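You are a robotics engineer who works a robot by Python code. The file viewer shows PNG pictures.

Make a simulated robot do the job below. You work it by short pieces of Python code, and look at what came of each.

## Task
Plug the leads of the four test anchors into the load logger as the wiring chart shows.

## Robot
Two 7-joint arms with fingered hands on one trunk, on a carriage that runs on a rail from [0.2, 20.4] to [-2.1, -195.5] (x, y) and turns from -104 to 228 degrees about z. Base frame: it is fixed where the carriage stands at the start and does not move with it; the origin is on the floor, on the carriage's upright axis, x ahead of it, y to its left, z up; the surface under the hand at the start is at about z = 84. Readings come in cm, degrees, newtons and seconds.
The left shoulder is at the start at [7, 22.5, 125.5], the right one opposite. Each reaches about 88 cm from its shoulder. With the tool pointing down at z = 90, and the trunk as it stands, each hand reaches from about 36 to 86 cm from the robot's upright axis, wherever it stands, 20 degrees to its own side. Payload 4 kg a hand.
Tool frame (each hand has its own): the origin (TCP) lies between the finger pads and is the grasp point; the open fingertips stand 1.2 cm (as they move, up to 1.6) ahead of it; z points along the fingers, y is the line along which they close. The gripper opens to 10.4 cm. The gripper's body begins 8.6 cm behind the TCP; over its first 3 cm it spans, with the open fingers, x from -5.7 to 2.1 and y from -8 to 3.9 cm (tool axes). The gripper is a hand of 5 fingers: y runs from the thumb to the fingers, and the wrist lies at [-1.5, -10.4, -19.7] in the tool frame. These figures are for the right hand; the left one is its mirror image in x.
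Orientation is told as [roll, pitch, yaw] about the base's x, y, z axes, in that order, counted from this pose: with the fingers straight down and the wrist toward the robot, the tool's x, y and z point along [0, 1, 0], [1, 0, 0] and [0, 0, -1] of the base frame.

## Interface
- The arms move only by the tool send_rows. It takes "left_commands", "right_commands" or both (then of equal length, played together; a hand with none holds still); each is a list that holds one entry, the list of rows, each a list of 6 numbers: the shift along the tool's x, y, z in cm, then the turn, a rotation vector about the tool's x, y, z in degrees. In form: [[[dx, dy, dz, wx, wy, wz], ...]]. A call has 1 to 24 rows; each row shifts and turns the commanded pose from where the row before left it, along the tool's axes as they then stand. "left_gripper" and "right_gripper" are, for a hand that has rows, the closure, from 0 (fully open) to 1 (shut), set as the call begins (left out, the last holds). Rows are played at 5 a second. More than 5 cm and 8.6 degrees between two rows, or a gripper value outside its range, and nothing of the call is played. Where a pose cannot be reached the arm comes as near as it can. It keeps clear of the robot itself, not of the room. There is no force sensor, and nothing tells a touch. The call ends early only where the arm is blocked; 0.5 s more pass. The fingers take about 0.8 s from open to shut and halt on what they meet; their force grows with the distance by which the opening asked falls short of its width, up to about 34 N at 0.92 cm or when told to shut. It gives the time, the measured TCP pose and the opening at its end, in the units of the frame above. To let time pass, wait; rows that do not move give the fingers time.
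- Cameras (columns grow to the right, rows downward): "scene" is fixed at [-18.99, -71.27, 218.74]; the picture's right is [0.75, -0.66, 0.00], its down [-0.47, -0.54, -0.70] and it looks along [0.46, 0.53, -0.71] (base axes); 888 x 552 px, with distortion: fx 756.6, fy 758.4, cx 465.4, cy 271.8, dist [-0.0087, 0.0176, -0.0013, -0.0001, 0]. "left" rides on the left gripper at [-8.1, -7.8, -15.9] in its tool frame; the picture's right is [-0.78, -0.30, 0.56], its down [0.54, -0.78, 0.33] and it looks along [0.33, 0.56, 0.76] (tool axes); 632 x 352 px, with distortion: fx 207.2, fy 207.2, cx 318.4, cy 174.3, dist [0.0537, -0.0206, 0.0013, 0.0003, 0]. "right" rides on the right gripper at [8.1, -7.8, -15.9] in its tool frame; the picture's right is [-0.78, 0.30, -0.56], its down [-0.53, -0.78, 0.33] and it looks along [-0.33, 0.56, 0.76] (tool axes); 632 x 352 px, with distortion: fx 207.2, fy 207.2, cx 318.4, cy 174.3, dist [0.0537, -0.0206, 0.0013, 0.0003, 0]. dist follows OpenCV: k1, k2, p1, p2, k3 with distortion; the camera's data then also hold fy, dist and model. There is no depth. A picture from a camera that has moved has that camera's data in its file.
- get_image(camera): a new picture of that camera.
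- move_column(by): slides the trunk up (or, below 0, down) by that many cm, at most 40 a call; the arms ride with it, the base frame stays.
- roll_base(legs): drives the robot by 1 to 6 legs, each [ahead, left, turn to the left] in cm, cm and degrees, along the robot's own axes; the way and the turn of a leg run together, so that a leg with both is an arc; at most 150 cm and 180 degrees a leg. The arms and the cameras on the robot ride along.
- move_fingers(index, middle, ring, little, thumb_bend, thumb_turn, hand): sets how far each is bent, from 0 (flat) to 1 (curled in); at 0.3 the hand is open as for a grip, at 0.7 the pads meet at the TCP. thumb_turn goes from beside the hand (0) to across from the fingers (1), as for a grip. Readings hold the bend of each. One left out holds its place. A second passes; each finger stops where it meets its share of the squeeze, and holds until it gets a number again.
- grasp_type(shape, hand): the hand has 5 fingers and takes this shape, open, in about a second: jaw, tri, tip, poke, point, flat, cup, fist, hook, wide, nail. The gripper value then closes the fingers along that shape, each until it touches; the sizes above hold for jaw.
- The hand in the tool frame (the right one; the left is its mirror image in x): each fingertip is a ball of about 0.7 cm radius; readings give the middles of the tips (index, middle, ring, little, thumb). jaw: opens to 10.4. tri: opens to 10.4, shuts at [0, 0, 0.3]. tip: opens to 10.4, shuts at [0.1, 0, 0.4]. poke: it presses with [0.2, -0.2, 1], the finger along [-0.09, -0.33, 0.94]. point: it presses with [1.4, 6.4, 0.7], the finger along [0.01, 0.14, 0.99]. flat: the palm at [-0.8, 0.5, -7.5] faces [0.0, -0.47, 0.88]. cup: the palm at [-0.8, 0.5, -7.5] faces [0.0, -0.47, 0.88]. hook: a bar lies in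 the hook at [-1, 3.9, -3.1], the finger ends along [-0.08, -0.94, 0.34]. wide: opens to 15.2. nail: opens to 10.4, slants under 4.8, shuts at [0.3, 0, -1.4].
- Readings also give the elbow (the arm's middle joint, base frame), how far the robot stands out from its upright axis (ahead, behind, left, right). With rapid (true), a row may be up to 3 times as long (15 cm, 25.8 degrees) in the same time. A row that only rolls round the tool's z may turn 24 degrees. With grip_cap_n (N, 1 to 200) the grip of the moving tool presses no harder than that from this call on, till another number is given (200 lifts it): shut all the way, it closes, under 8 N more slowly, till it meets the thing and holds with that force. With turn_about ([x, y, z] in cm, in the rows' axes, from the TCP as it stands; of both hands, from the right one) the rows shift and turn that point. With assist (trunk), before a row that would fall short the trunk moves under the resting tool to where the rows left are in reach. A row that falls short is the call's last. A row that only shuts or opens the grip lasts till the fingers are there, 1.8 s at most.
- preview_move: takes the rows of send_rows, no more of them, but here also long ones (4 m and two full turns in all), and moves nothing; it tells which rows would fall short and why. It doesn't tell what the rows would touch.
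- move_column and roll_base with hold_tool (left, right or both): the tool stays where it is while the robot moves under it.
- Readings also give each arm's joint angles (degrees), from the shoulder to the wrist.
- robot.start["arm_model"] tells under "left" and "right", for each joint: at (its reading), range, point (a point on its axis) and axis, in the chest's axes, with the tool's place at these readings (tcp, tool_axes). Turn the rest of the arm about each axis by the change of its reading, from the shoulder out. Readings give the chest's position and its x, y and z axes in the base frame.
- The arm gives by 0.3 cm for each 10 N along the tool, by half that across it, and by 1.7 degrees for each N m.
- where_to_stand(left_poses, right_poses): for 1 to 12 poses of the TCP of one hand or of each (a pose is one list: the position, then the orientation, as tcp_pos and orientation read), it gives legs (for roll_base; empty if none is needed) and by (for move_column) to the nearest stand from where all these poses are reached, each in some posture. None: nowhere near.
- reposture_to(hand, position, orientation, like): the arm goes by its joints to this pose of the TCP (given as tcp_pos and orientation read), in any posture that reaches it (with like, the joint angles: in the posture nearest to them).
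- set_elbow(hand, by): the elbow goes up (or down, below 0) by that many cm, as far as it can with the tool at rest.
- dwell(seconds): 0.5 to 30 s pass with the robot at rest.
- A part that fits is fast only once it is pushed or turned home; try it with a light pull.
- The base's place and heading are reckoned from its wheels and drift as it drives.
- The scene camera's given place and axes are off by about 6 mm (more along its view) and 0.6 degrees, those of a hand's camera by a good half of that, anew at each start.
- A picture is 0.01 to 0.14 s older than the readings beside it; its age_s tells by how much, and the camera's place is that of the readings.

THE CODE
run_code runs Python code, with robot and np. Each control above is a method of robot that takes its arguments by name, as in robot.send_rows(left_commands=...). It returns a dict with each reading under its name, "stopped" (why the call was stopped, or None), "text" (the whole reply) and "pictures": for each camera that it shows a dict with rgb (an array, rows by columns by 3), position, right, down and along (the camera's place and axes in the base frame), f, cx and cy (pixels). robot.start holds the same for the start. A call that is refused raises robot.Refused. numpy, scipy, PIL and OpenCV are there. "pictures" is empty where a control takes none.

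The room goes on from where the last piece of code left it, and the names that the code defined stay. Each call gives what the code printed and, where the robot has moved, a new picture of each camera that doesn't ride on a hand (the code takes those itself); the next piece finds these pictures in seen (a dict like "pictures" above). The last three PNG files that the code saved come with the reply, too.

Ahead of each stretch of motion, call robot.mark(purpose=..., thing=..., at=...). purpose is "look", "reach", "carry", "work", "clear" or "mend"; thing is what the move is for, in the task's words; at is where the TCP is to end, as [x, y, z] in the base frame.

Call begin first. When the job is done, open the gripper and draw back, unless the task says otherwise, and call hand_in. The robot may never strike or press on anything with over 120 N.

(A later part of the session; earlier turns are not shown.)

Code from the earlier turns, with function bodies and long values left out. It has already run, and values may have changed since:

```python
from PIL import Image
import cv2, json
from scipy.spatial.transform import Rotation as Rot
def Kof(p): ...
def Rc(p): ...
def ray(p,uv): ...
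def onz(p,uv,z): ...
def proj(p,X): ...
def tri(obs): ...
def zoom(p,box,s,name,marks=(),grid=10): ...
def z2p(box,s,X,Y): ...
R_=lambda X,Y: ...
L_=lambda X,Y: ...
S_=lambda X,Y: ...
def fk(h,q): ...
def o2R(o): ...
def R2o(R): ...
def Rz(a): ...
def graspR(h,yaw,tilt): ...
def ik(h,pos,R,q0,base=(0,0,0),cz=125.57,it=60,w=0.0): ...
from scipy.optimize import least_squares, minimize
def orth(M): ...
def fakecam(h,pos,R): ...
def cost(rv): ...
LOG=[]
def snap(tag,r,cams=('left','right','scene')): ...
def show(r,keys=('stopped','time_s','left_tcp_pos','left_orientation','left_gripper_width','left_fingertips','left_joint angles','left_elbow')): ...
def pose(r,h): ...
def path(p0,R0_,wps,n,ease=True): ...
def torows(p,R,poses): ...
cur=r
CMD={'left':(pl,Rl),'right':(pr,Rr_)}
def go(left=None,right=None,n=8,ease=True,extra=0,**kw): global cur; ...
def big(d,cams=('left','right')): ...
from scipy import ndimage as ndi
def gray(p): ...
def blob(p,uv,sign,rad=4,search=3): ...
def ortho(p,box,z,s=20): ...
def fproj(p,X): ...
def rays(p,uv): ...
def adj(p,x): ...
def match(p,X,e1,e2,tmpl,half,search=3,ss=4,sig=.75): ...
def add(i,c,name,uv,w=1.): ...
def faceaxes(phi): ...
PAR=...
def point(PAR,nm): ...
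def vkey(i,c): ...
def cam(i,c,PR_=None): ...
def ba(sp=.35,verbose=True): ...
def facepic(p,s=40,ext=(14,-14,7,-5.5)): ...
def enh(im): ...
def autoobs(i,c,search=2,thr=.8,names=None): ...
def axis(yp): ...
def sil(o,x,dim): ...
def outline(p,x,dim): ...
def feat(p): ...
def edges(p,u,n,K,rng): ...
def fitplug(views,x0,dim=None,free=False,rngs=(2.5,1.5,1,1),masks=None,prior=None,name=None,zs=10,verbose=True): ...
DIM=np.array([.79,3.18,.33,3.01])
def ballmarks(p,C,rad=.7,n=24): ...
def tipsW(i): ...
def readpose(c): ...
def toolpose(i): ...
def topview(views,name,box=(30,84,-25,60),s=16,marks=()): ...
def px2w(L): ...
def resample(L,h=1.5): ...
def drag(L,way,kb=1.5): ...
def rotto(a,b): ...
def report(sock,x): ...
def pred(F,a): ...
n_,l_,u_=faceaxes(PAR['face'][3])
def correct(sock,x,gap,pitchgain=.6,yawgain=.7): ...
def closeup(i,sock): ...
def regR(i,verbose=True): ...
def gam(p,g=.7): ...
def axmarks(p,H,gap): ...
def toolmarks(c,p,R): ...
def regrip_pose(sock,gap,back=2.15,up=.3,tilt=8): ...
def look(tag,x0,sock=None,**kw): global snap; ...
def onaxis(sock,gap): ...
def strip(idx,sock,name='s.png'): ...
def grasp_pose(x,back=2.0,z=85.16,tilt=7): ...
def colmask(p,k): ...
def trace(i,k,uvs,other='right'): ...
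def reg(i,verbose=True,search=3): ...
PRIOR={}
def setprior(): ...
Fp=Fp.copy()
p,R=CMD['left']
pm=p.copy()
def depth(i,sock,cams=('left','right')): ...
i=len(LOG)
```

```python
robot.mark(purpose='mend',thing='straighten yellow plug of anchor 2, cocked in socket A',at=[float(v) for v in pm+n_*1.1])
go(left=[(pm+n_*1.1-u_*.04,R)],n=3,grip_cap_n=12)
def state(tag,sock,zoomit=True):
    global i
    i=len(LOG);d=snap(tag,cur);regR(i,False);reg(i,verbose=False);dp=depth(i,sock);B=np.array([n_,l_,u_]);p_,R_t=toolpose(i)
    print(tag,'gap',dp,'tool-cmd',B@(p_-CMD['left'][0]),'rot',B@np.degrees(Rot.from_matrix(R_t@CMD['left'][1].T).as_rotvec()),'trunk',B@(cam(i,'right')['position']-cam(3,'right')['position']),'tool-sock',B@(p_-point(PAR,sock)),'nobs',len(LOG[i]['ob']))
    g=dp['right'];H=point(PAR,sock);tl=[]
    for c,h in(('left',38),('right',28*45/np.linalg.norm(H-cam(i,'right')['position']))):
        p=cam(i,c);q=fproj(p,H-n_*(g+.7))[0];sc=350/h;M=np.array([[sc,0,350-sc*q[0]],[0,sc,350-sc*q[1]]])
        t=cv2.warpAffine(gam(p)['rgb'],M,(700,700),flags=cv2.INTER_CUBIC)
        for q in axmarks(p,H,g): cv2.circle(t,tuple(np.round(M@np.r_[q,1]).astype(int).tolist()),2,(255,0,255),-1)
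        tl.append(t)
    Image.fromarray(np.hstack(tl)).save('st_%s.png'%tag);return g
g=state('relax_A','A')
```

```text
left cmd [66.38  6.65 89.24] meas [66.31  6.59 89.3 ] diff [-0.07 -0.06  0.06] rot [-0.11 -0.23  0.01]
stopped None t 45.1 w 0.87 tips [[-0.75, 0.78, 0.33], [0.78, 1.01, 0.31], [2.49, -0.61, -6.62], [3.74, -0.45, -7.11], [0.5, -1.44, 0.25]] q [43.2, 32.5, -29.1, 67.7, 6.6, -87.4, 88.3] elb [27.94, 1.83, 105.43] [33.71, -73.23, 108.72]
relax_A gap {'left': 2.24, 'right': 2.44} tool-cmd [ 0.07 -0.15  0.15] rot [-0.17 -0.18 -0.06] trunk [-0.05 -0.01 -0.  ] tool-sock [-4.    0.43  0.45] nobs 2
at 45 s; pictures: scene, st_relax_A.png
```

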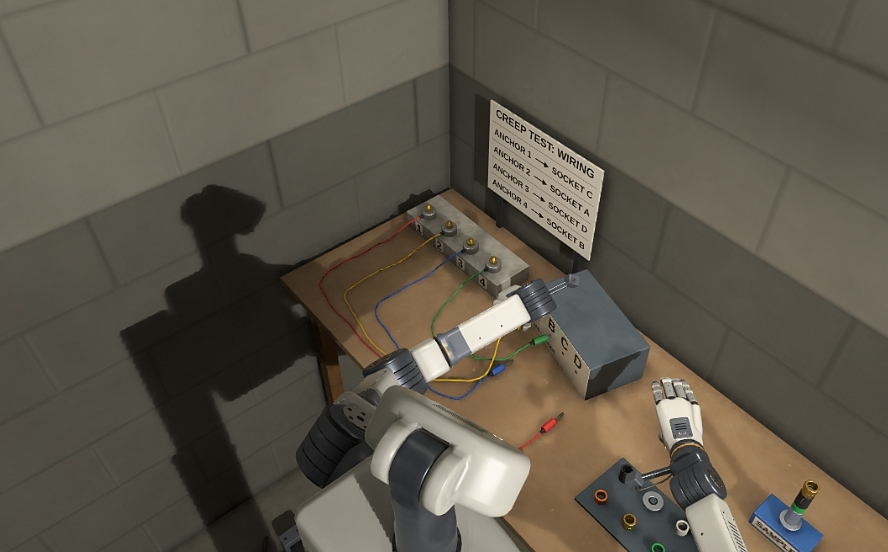

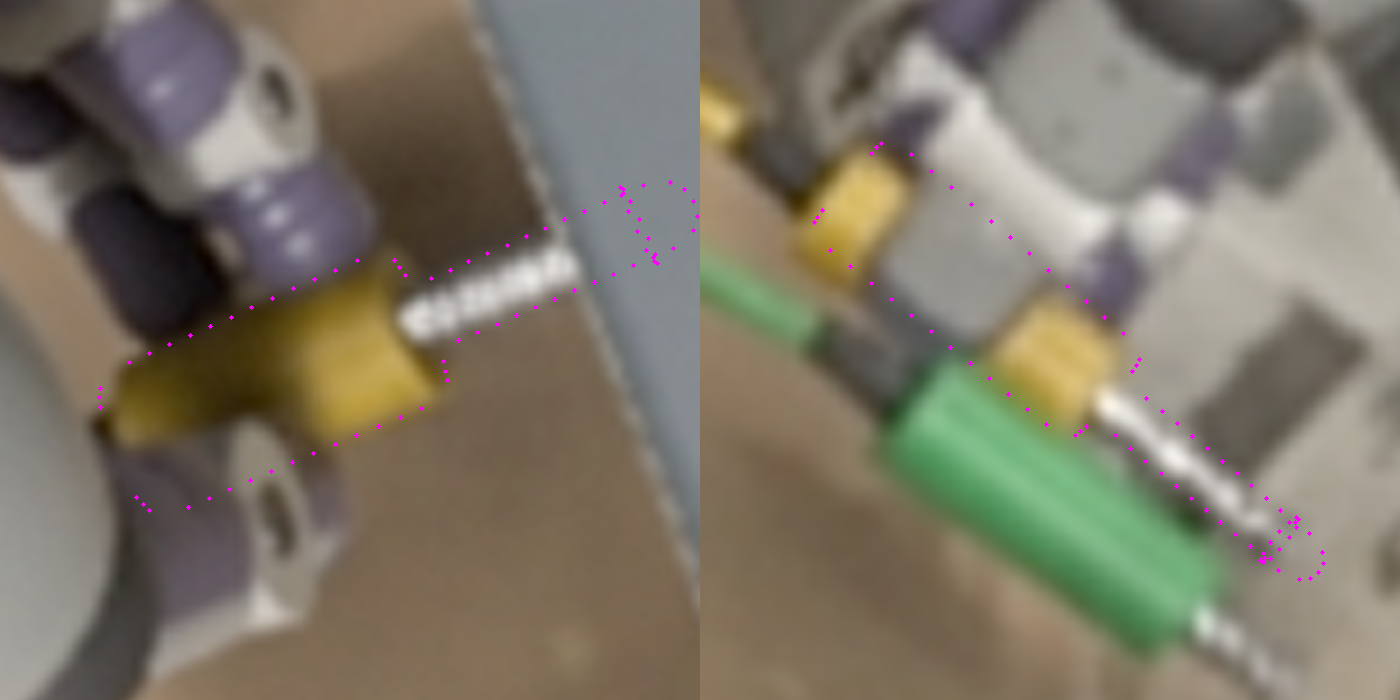

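```python
O=PAR['face'][:3];Bm=np.array([n_,l_,u_])
def blue(p):
    if 'bl' not in p:
        I=p['rgb'].astype(float)+10;p['bl']=np.log(I[...,2]/I[...,0])
    return p['bl']
LINE={'left':np.array([12.55,5.85]),'front':np.array([0.1,5.93]),'back':np.array([14.3,5.85])}
def linepts(nm,q,ts):
    if nm=='left': return O+ts[:,None]*n_+q[0]*l_+q[1]*u_,-l_
    if nm=='front': return O+q[0]*n_+ts[:,None]*l_+q[1]*u_,n_
    if nm=='back': return O+q[0]*n_+ts[:,None]*l_+q[1]*u_,-n_
TS={'left':np.linspace(.8,13,25),'front':np.linspace(-12,12,41),'back':np.linspace(-12,12,25)}
def lineobs(p,nm,rng=3):
    X,inw=linepts(nm,LINE[nm],TS[nm]);u=fproj(p,X);t=np.gradient(u,axis=0);n=np.stack([t[:,1],-t[:,0]],1);n/=np.linalg.norm(n,axis=1,keepdims=True)+1e-9
    n*=np.sign(((fproj(p,X+.1*inw)-u)*n).sum(1))[:,None];ts=np.arange(-rng-1,rng+1.01,.25);tg=np.stack([-n[:,1],n[:,0]],1)
    pr=sum(ndi.map_coordinates(blue(p),[(u[:,None]+n[:,None]*ts[None,:,None]+o*tg[:,None])[...,k] for k in(1,0)],order=1,mode='nearest') for o in(-2,-1,0,1,2))/5
    g=pr[:,6:]-pr[:,:-6];tt=ts[3:-3];j=g.argmax(1);I=np.arange(len(u));w=np.maximum(0,g-.6*g.max(1,keepdims=True));dl=(w*tt).sum(1)/(w.sum(1)+1e-9)
    ok=(g[I,j]>.08)&(j>0)&(j<len(tt)-1)&(u[:,0]>6)&(u[:,0]<625)&(u[:,1]>6)&(u[:,1]<345)&((X-p['position'])@p['along']>3)
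    return TS[nm][ok],(u+n*dl[:,None])[ok],n[ok]
good=[(j,'left') for j,e in enumerate(LOG) if e['tag'] in('slid','mid','pre_blue','at_blue','pre_B','mouth_B','mouth_B3','pre_yellow','at_yellow','pre_A')]+[(0,'right')]
for nm in('left','front'):
    for it in range(3):
        E=[(cam(*v),)+lineobs(cam(*v),nm,4 if it==0 else 2) for v in good]
        f=lambda q,det=False:[((fproj(p,linepts(nm,q,t)[0])-e)*n).sum(1) if len(t) else np.zeros(0) for p,t,e,n in E]
        s=least_squares(lambda q:np.concatenate(f(q)),LINE[nm],loss='cauchy',f_scale=.3);LINE[nm]=s.x
    print(nm,s.x,[(LOG[v[0]]['tag'],len(e),round(float(np.median(e)),2)) for v,e in zip(good,f(s.x)) if len(e)])
GREEN=np.r_[point(PAR,'B')-n_*1.17,PAR['face'][3],0]
def reg2(i,plugs=(),verbose=True):
    k=vkey(i,'left');base_=adj(LOG[i]['left'],PAR['left']);ob=LOG[i]['ob']
    X=np.array([point(PAR,o[2]) for o in ob]).reshape(-1,3);U=np.array([o[3] for o in ob]).reshape(-1,2);Wt=np.array([o[4] for o in ob])[:,None]
    for it in range(3):
        p=cam(i,'left');E=[(nm,)+lineobs(p,nm,3 if it==0 else 1.5) for nm in('left','front')];G=[]
        for xg in plugs:
            u,n,K=outline(p,xg,DIM);e,ok=edges(p,u,n,K,2 if it==0 else 1);ok&=(K==0);G.append((xg,e,n,ok))
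        def res(x,det=False):
            q=adj(base_,x);out=[((fproj(q,X)-U)*Wt/.3).ravel(),x/([.12]*3+[.1]*3)]
            out+=[((fproj(q,linepts(nm,LINE[nm],t)[0])-e)*n).sum(1)/.6 for nm,t,e,n in E if len(t)]
            out+=[((outline(q,xg,DIM)[0]-e)*n).sum(1)[ok]/.8 for xg,e,n,ok in G]
            return out if det else np.concatenate(out)
        s=least_squares(res,PAR[k],loss='cauchy',f_scale=1.5);PAR[k]=s.x
    if verbose: print(LOG[i]['tag'],'tool-sock',Bm@(toolpose(i)[0]-O),[(len(e),round(float(np.median(abs(e))),2)) for e in res(s.x,True) if len(e)])
for j,e in enumerate(LOG):
    if e['tag'] in('mouth_B3','in_B','home_B','regrip_B','regrip_B2','push_B2','pull_B','pre_A','mouth_A2','mouth_A3','in_A','home_A','relax_A'):
        b=toolpose(j)[0];reg2(j);print('    moved by',Bm@(toolpose(j)[0]-b))
```

```text
left [13.02  5.89] [('slid', 25, 0.46), ('mid', 18, 0.12), ('pre_blue', 3, -0.53), ('pre_B', 18, 0.21), ('mouth_B', 21, 0.15), ('mouth_B3', 21, 0.09), ('pre_A', 17, -0.59), ('start', 25, 0.08)]
front [0.08 5.9 ] [('slid', 41, -0.18), ('mid', 34, -0.2), ('pre_blue', 27, 0.01), ('at_blue', 8, 0.98), ('pre_B', 35, -0.04), ('mouth_B', 32, 0.06), ('mouth_B3', 35, -0.01), ('pre_yellow', 30, 0.11), ('at_yellow', 12, 1.3), ('pre_A', 23, -0.02), ('start', 41, -0.11)]
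mouth_B3 tool-sock [-5.41  2.97  0.71] [(16, 0.85), (6, 0.7), (21, 0.79), (35, 0.25)]
    moved by [-0.    0.   -0.01]
in_B tool-sock [-4.03  2.99  0.66] [(8, 0.57), (6, 0.5), (22, 0.6), (32, 0.3)]
    moved by [ 0.01  0.01 -0.02]
home_B tool-sock [-2.34  3.03  1.03] [(4, 0.81), (6, 0.8), (23, 0.51), (32, 0.27)]
    moved by [0.01 0.01 0.12]
regrip_B tool-sock [-3.37  3.06  0.42] [(2, 0.88), (6, 0.66), (21, 0.55), (32, 0.25)]
    moved by [-0.02  0.01  0.12]
regrip_B2 tool-sock [-3.4   3.13  0.43] [(2, 1.09), (6, 0.54), (21, 0.49), (32, 0.21)]
    moved by [-0.03  0.01  0.12]
push_B2 tool-sock [-3.19  3.37  0.38] [(6, 0.32), (21, 0.46), (30, 0.29)]
    moved by [0.03 0.05 0.06]
pull_B tool-sock [-3.3   3.16  0.42] [(2, 0.32), (6, 0.54), (21, 0.44), (32, 0.19)]
    moved by [0.03 0.   0.13]
pre_A tool-sock [-8.13  8.89  0.39] [(8, 0.48), (6, 0.49), (17, 0.64), (24, 0.18)]
    moved by [-0.   -0.01  0.02]
mouth_A2 tool-sock [-5.58  8.84  0.76] [(4, 0.28), (6, 0.62), (24, 0.59), (21, 0.31)]
    moved by [0.07 0.02 0.2 ]
mouth_A3 tool-sock [-5.09  8.81  0.61] [(4, 0.52), (6, 0.63), (22, 0.56), (21, 0.37)]
    moved by [ 0.09 -0.    0.15]
in_A tool-sock [-3.94  8.88  0.47] [(4, 0.39), (6, 0.45), (23, 0.47), (22, 0.38)]
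    moved by [ 0.02 -0.    0.09]
home_A tool-sock [-3.42  9.03  0.68] [(2, 0.52), (6, 0.47), (23, 0.62), (20, 0.45)]
    moved by [ 0.02 -0.02  0.13]
relax_A tool-sock [-4.    8.87  0.52] [(4, 0.63), (6, 0.61), (23, 0.57), (22, 0.46)]
    moved by [-0.    0.01  0.07]
at 45 s; pictures: none, as the robot has not moved
```

```python
def bodyfit(i,sock,g,name=None,pivot=True):
    """tilt of a plug whose pin passes through the hole: body edges only"""
    tw=tipsW(i);p_,R_t=toolpose(i);cl,cr=cam(i,'left'),cam(i,'right');x0=onaxis(sock,g);H=point(PAR,sock)
    th=[(tw[2]-R_t[:,2]*t-R_t[:,1]*t*.2,1.0+.1*t) for t in(0,.5,1,1.5,2)]
    oth=[(point(PAR,s)-n_*t,.9) for s in 'ABCD' if s>sock and s in DONE for t in np.arange(1.5,4.3,.3)]
    def mk(c,which):
        def m(u,K):
            D=rays(c,u);bad=(K==1)|(K==3);o=c['position']
            for C,rad in which: bad|=np.linalg.norm(np.cross(C-o,D),axis=1)<rad
            return bad
        return m
    def pr(z):
        a=axis(z[3:5]);X=z[:3]+a*((H-z[:3])@n_)/(a@n_);return np.array([(X-H)@l_,(X-H)@u_])/.05
    x=fitplug([cl,cr],x0,masks=[mk(cl,[(tw[2],.85)]+th[2:4]+[(tw[0],.6),(tw[1],.6)]),mk(cr,th+oth)],prior=pr if pivot else None,rngs=(2,1.5,1),name=name,verbose=False)
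    print(LOG[i]['tag'],end=' ');report(sock,x);return x
DONE={'B'}
for j,e in enumerate(LOG):
    if e['tag'] in('in_B','home_B','regrip_B','regrip_B2','push_B2','pull_B'): bodyfit(j,'B',depth(j,'B')['right'])
    if e['tag'] in('in_A','home_A','relax_A'): bodyfit(j,'A',depth(j,'A')['right'],name='bf_%s.png'%e['tag'])
```

```text
in_B tip (in,left,up) [0.89 0.3  0.01] front [-2.11  0.04  0.02] yaw err 4.93 pitch -0.12
home_B tip (in,left,up) [1.74 0.14 0.12] front [-1.26 -0.03  0.1 ] yaw err 3.21 pitch 0.42
regrip_B tip (in,left,up) [ 1.67 -0.15  0.27] front [-1.34 -0.19  0.17] yaw err 0.79 pitch 2.01
regrip_B2 tip (in,left,up) [1.64 0.18 0.12] front [-1.36 -0.08  0.1 ] yaw err 4.93 pitch 0.25
push_B2 tip (in,left,up) [1.81 0.15 0.05] front [-1.2   0.04  0.01] yaw err 2.1 pitch 0.76
pull_B tip (in,left,up) [1.75 0.3  0.03] front [-1.24 -0.04  0.05] yaw err 6.46 pitch -0.33
in_A tip (in,left,up) [0.84 0.08 0.02] front [-2.17  0.1  -0.04] yaw err -0.28 pitch 1.16
home_A tip (in,left,up) [ 0.91 -0.   -0.02] front [-2.09  0.15 -0.02] yaw err -2.9 pitch -0.06
relax_A tip (in,left,up) [0.37 0.1  0.01] front [-2.64  0.07 -0.05] yaw err 0.63 pitch 1.3
at 45 s; pictures: bf_in_A.png, bf_home_A.png, bf_relax_A.png
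```

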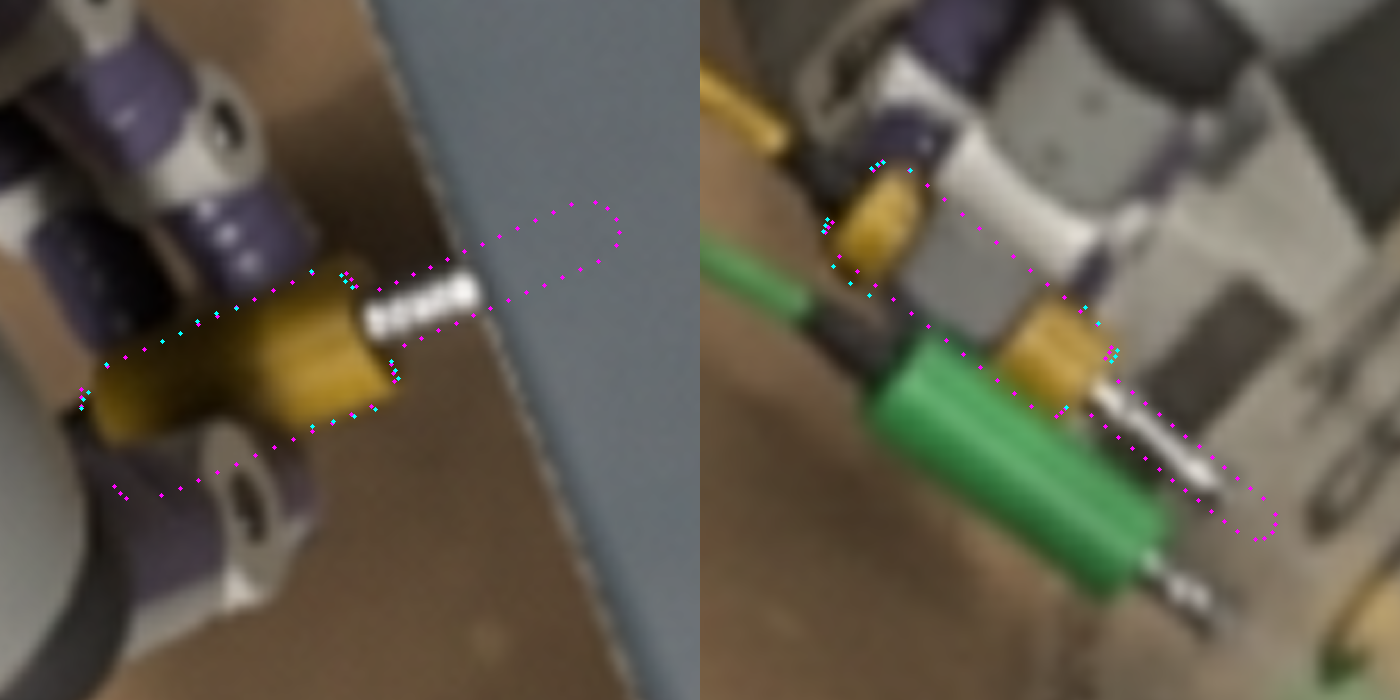

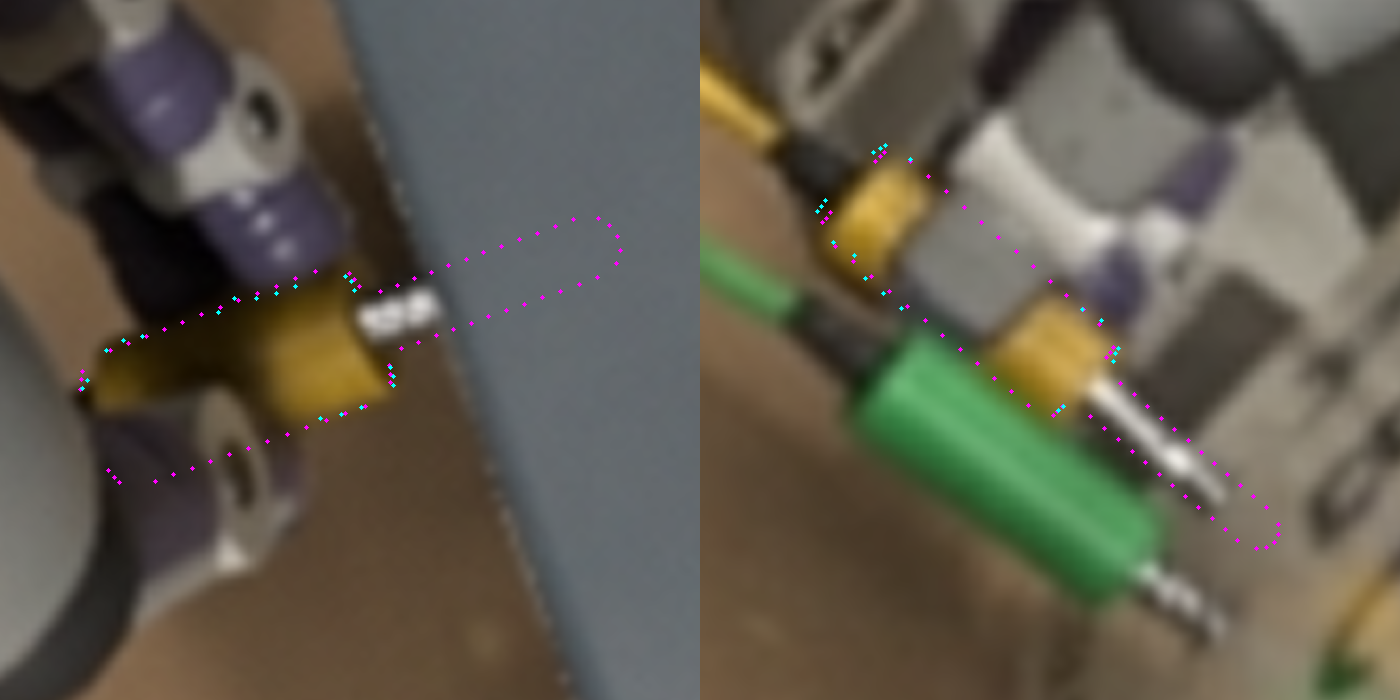

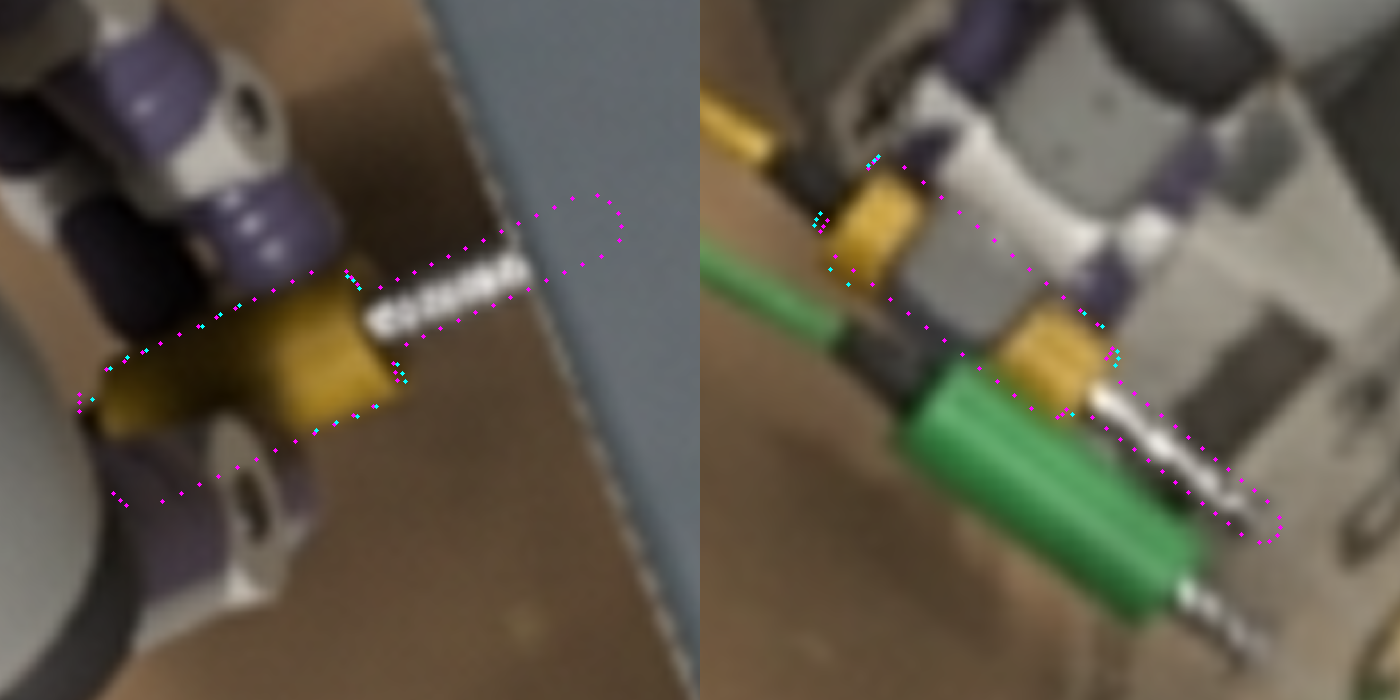

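```python
reg1=reg
def reg(i,verbose=True,search=3):
    reg1(i,verbose,search);reg2(i,verbose=False)
robot.mark(purpose='work',thing='push yellow plug of anchor 2 into socket A',at=[float(v) for v in pm+n_*3])
p,R=CMD['left'];p1=p-l_*.15+u_*.07
go(left=[(p1+n_*.1,R),(p1+n_*.9,R)],n=4)
g=state('in_A2','A');bodyfit(i,'A',g)
```

```text
left cmd [67.21  6.26 89.31] meas [66.8   6.39 89.41] diff [-0.41  0.13  0.1 ] rot [0.05 0.04 0.31]
stopped None t 46.4 w 0.77 tips [[-0.91, 0.78, 0.34], [0.9, 0.94, 0.28], [2.49, -0.61, -6.62], [3.74, -0.45, -7.11], [0.58, -1.49, 0.3]] q [44.5, 31.3, -29.5, 65.5, 5.9, -87.2, 88.1] elb [28.47, 1.5, 105.82] [33.71, -73.23, 108.72]
in_A2 gap {'left': 1.04, 'right': 2.04} tool-cmd [-0.24 -0.05  0.27] rot [-0.01  0.01  0.21] trunk [-0.12 -0.01  0.  ] tool-sock [-3.41  0.37  0.64] nobs 2
in_A2 tip (in,left,up) [0.82 0.02 0.06] front [-2.19  0.08 -0.13] yaw err -0.98 pitch 3.55
at 46 s; pictures: scene, st_in_A2.png
```

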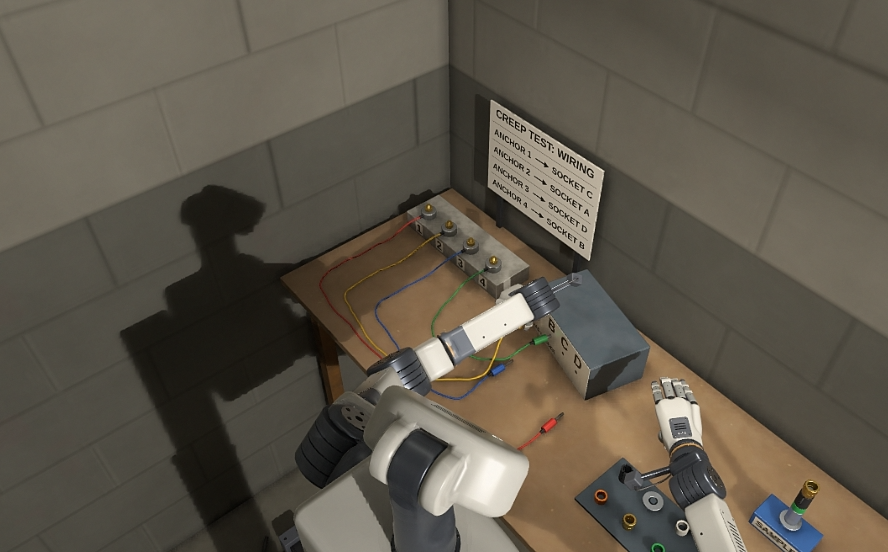

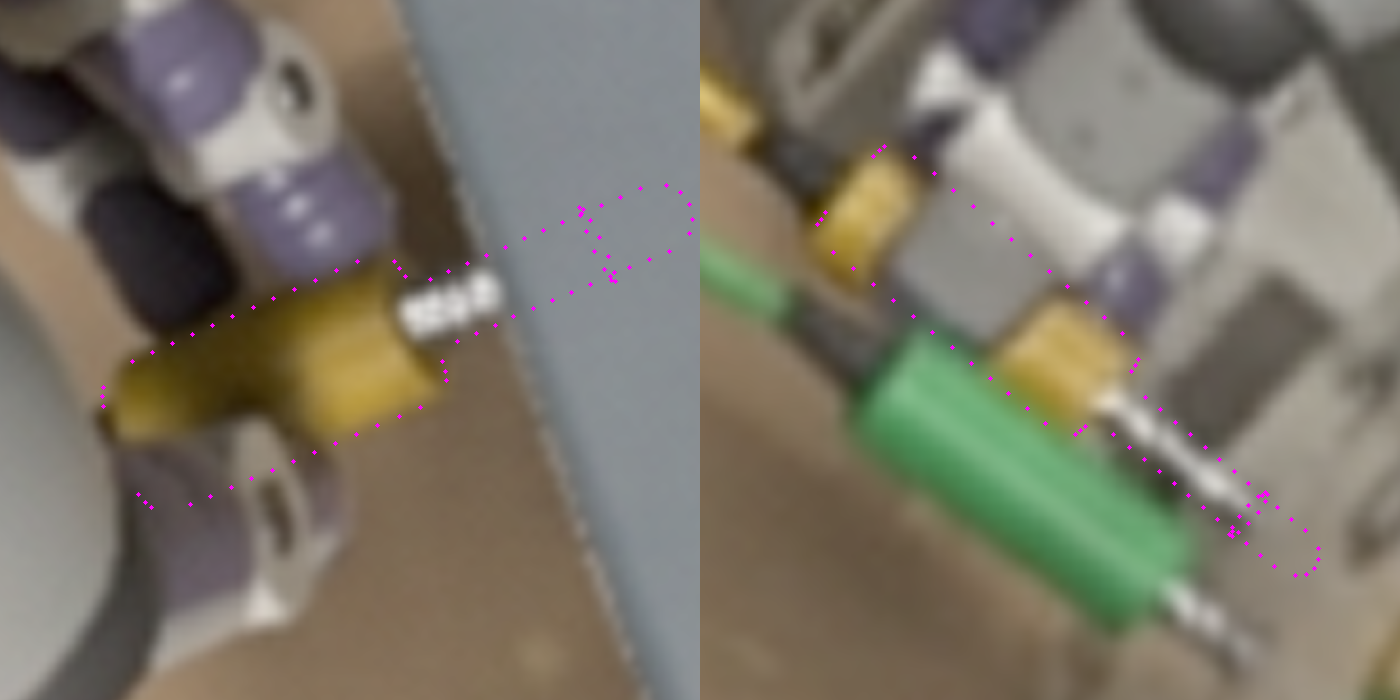

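```python
p,R=CMD['left'];p2=p.copy()
go(left=[(p+n_*.6-l_*.25-u_*.04,R)],n=5,grip_cap_n=26)
g=state('push_A3','A');bodyfit(i,'A',g)
```

```text
left cmd [67.72  5.85 89.27] meas [67.08  6.32 89.57] diff [-0.64  0.47  0.3 ] rot [0.29 0.2  0.71]
stopped None t 47.5 w 0.53 tips [[-0.63, 0.76, 0.37], [0.69, 1.05, 0.3], [2.49, -0.46, -6.5], [3.73, -0.53, -7.04], [0.86, -1.34, 0.23]] q [45.5, 30.5, -29.8, 63.9, 5.3, -87.0, 88.2] elb [28.84, 0.59, 105.63] [33.71, -73.23, 108.72]
push_A3 gap {'left': 1.24, 'right': 1.98} tool-cmd [-0.49  0.23  0.35] rot [ 0.1  -0.04  0.72] trunk [-0.17  0.04  0.13] tool-sock [-3.06  0.4   0.68] nobs 3
push_A3 tip (in,left,up) [ 0.84 -0.02  0.04] front [-2.17  0.08 -0.13] yaw err -2.0 pitch 3.22
at 47 s; pictures: scene, st_push_A3.png
```

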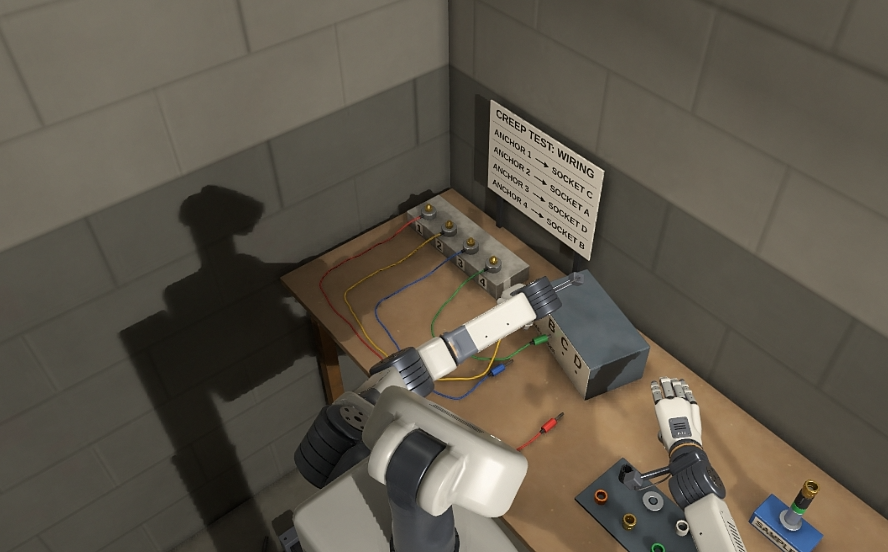

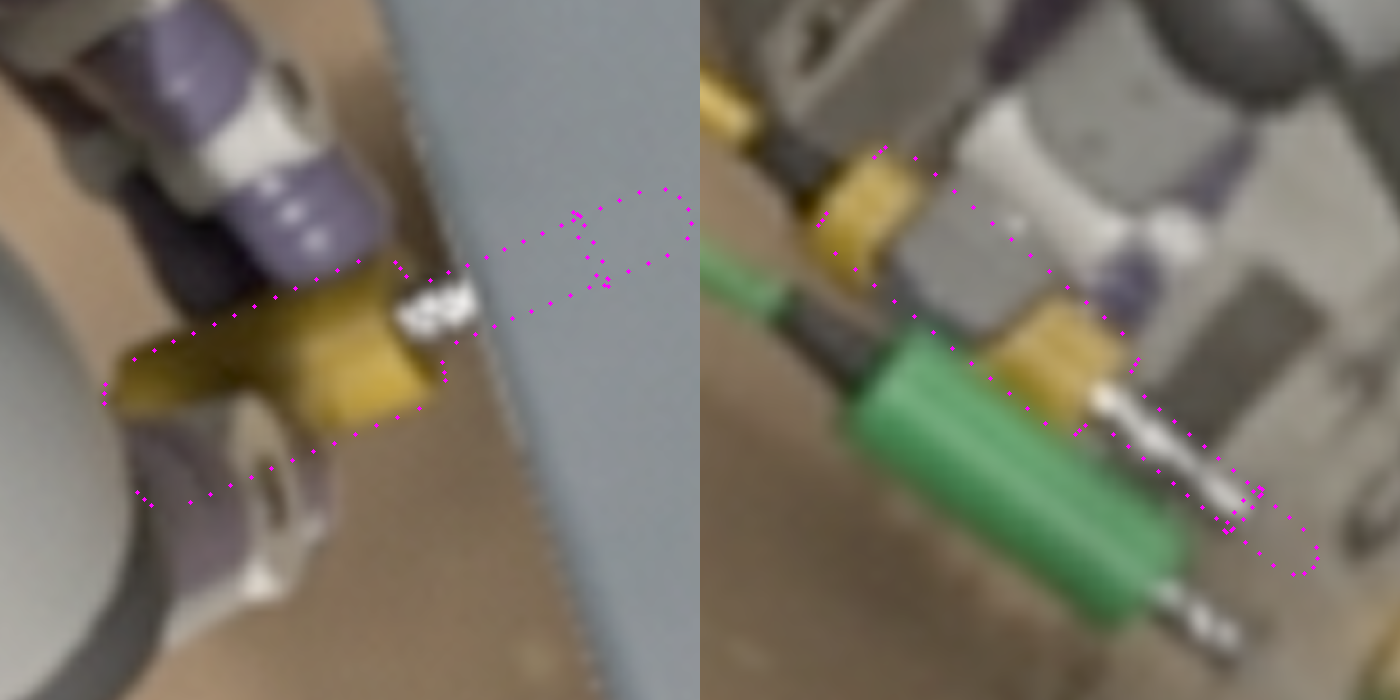

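```python
def rect(j,sock,c,s=100,ext=(-7.5,.6,1.6)):
    """picture resampled in the plane through the socket's axis that faces the camera"""
    p=cam(j,c);H=point(PAR,sock);o=p['position'];w=(o-H)-n_*((o-H)@n_);w/=np.linalg.norm(w);e=np.cross(n_,w);e*=np.sign(e@(u_ if c=='right' else l_))
    A,B=np.meshgrid(np.arange(ext[0],ext[1],1/s),np.arange(ext[2],-ext[2],-1/s));X=H+A[...,None]*n_+B[...,None]*e
    uv=fproj(p,X.reshape(-1,3)).reshape(*A.shape,2).astype(np.float32);t=cv2.remap(gam(p)['rgb'],uv[...,0],uv[...,1],cv2.INTER_CUBIC)
    for b in(-.8,0,.8): t[int((ext[2]-b)*s),::6]=(0,255,255)
    for a_ in range(-7,1): t[::6,int((a_-ext[0])*s)]=(255,0,255)
    cv2.putText(t,LOG[j]['tag'],(5,20),0,.6,(255,255,255),1);return t
def sheet(tags,sock,name):
    idx=[[j for j,e in enumerate(LOG) if e['tag']==t][-1] for t in tags]
    Image.fromarray(np.vstack([np.hstack([rect(j,sock,'left'),rect(j,sock,'right')]) for j in idx])).save(name)
sheet(['mouth_A3','in_A','relax_A','in_A2','push_A3'],'A','a.png')
sheet(['in_B','home_B','regrip_B','push_B2','pre_yellow'],'B','b.png')
```

```text
at 47 s; pictures: a.png, b.png
```

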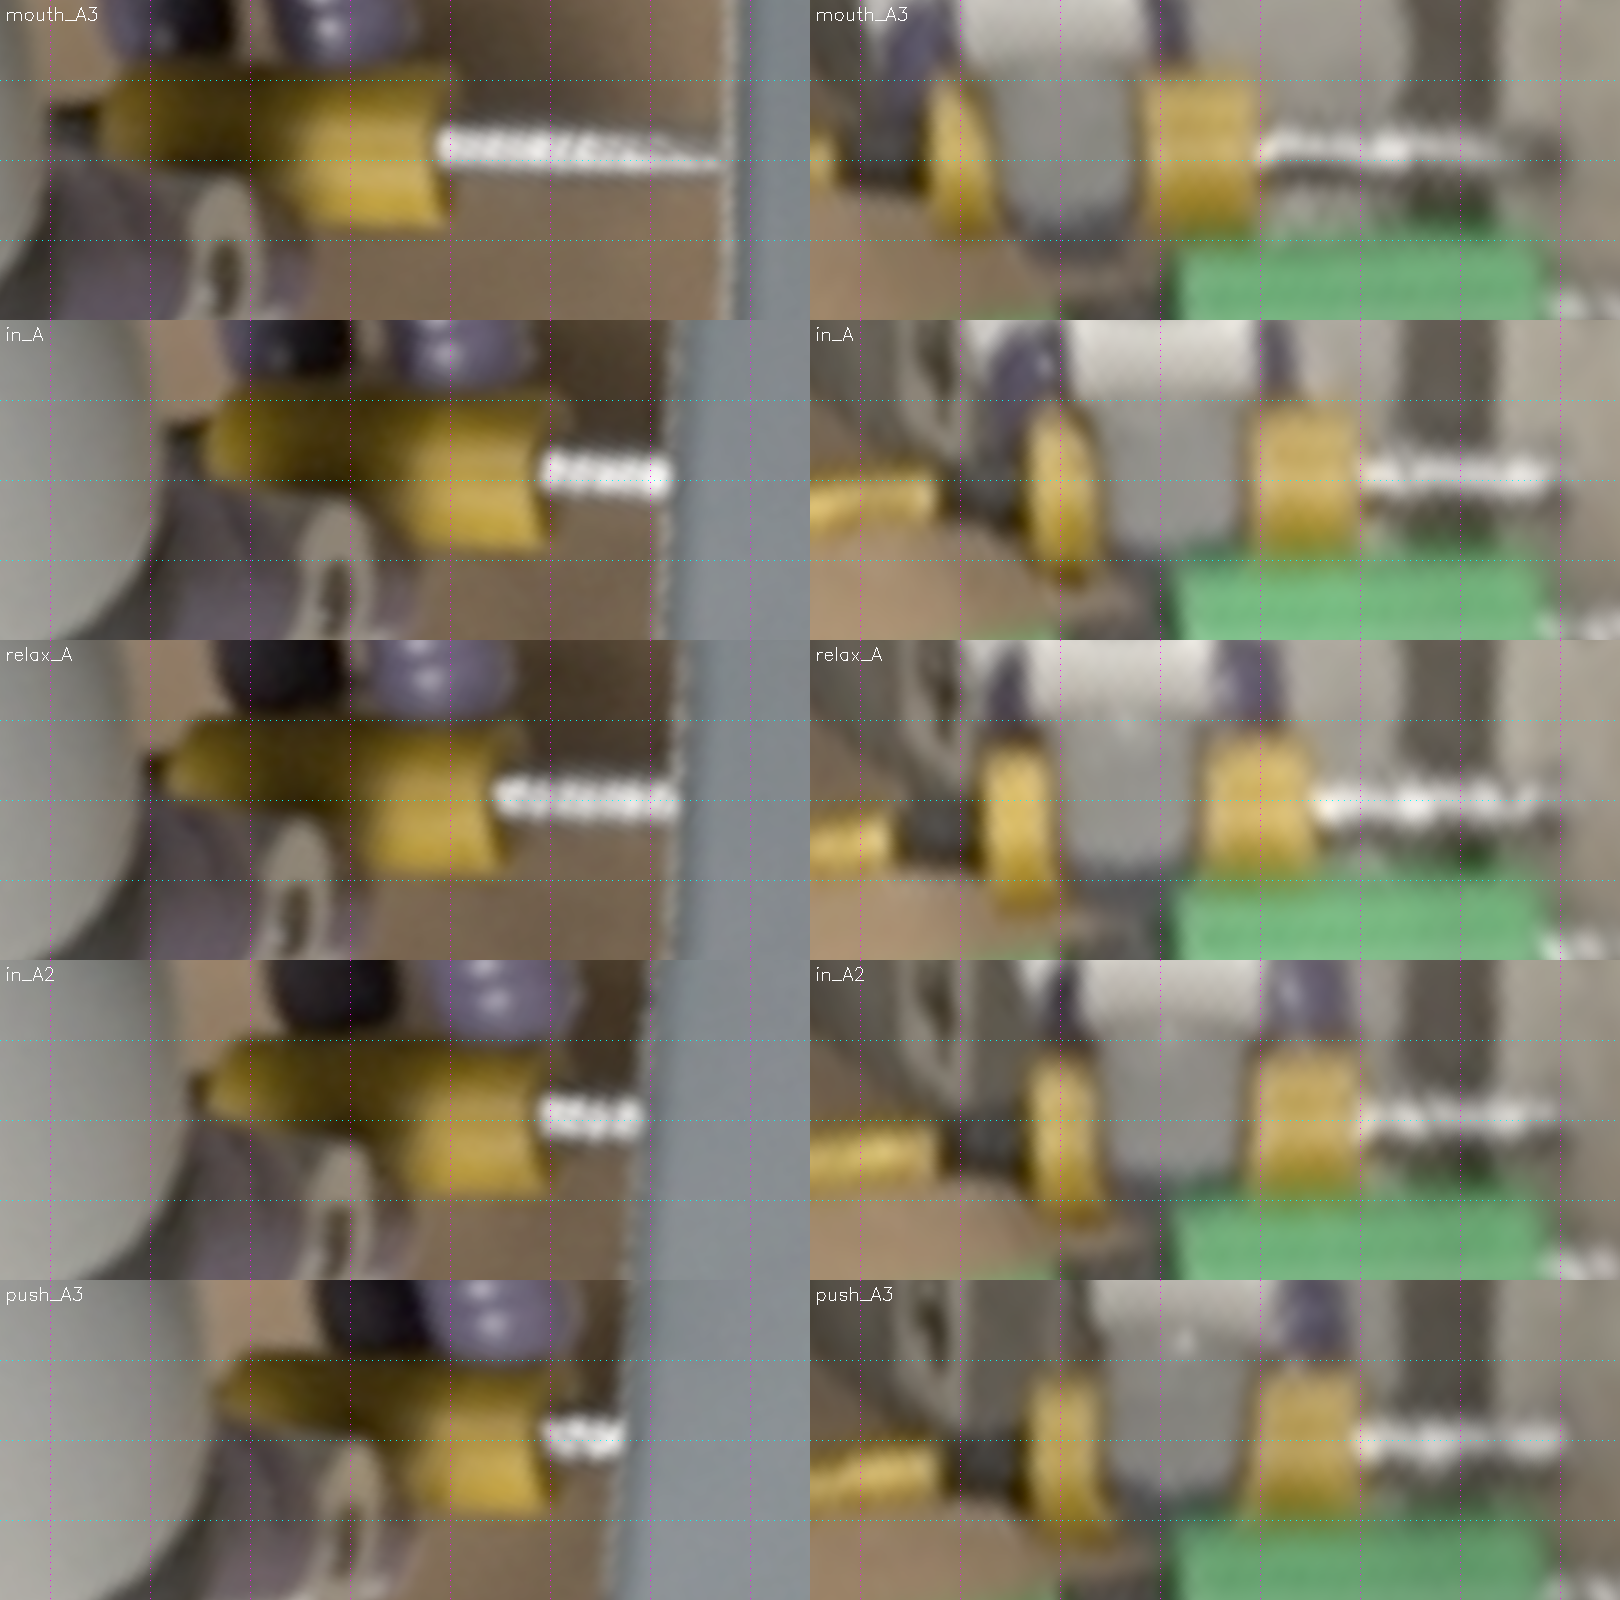

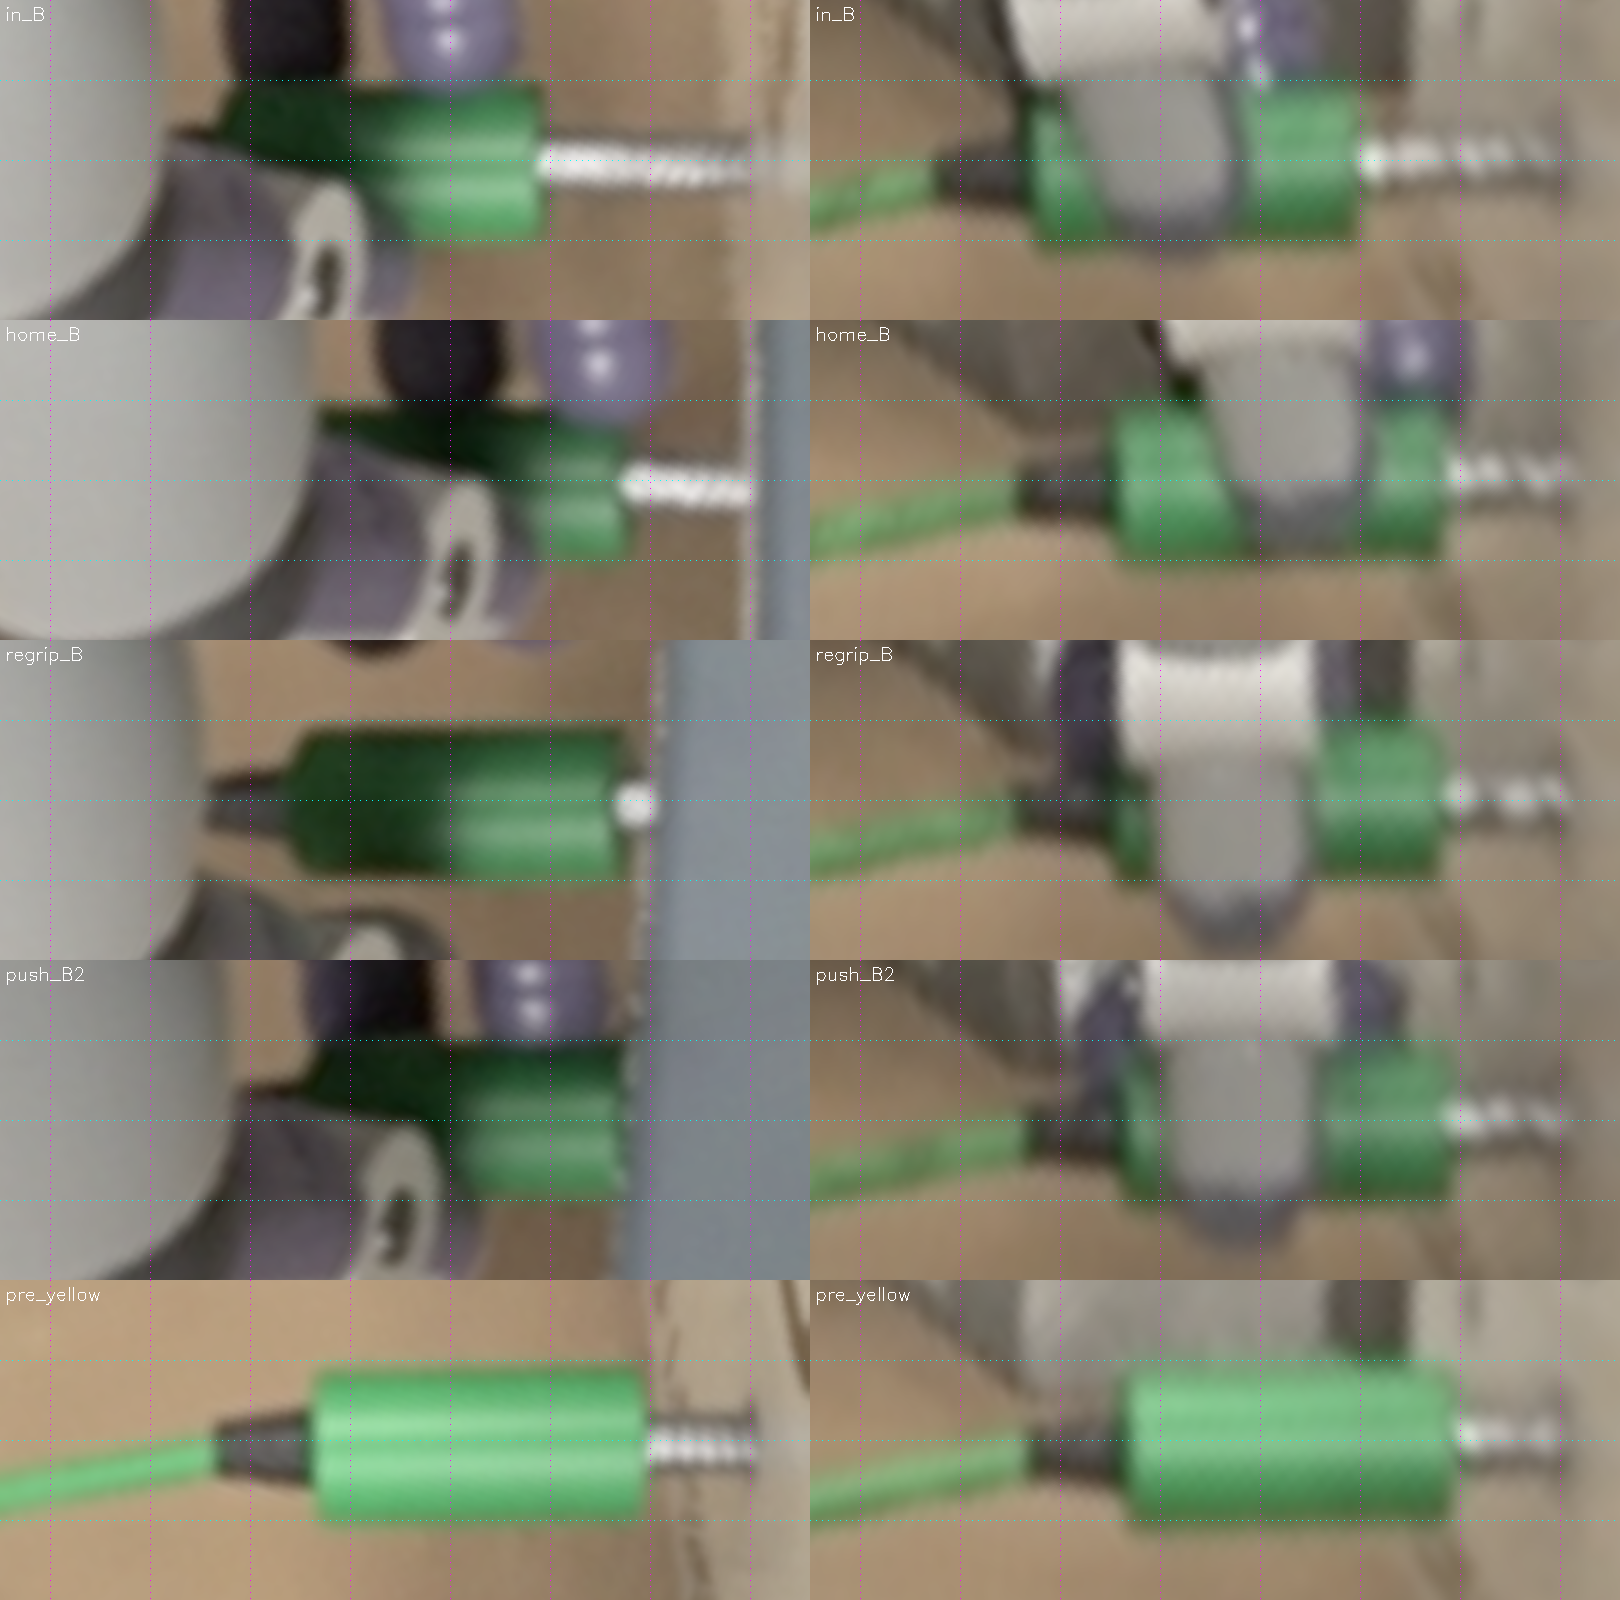

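```python
robot.mark(purpose='mend',thing='grip the yellow plug of anchor 2 anew, it slid in the fingers',at=[float(v) for v in regrip_pose('A',2.1)[0]])
p,R=CMD['left']
go(left=[(p-n_*.45+l_*.33+u_*.17,R)],n=1,extra=1,left_gripper=0.74)
t=regrip_pose('A',2.1,back=2.1,up=.3,tilt=7);t=(t[0]+l_*.15,graspR('left',PAR['face'][3],7))
go(left=[t],n=3)
g=state('regrip_A','A');bodyfit(i,'A',2.1);sheet(['push_A3','regrip_A'],'A','a.png')
```

```text
left cmd [67.37  6.29 89.44] meas [67.33  6.11 89.5 ] diff [-0.04 -0.18  0.06] rot [ 0.01 -0.15 -0.19]
stopped None t 48.4 w 2.64 tips [[-0.63, 2.12, 0.35], [0.74, 2.14, 0.4], [2.56, -0.65, -6.07], [3.58, -0.72, -6.63], [0.32, -2.31, 0.29]] q [45.0, 30.8, -29.6, 64.7, 5.8, -86.8, 87.9] elb [28.53, 0.7, 105.54] [33.71, -73.23, 108.72]
left cmd [66.19  6.73 89.11] meas [66.04  6.55 89.39] diff [-0.15 -0.18  0.28] rot [ 0.11 -0.34 -0.18]
stopped None t 49.5 w 2.69 tips [[-0.79, 1.98, 0.41], [0.84, 2.01, 0.38], [2.53, -0.74, -5.62], [3.81, -0.82, -6.24], [0.0, -2.2, 0.26]] q [43.8, 33.5, -31.1, 67.8, 8.4, -87.0, 85.6] elb [28.08, 2.34, 105.9] [33.62, -73.23, 108.91]
regrip_A gap {'left': 1.84, 'right': 1.96} tool-cmd [ 0.17 -0.31  0.16] rot [ 0.14 -0.3  -0.2 ] trunk [-0.03 -0.04 -0.03] tool-sock [-4.11  0.29  0.33] nobs 2
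regrip_A tip (in,left,up) [ 0.94  0.03 -0.06] front [-2.07 -0.1  -0.02] yaw err 2.62 pitch -0.83
at 50 s; pictures: scene, st_regrip_A.png, a.png
```

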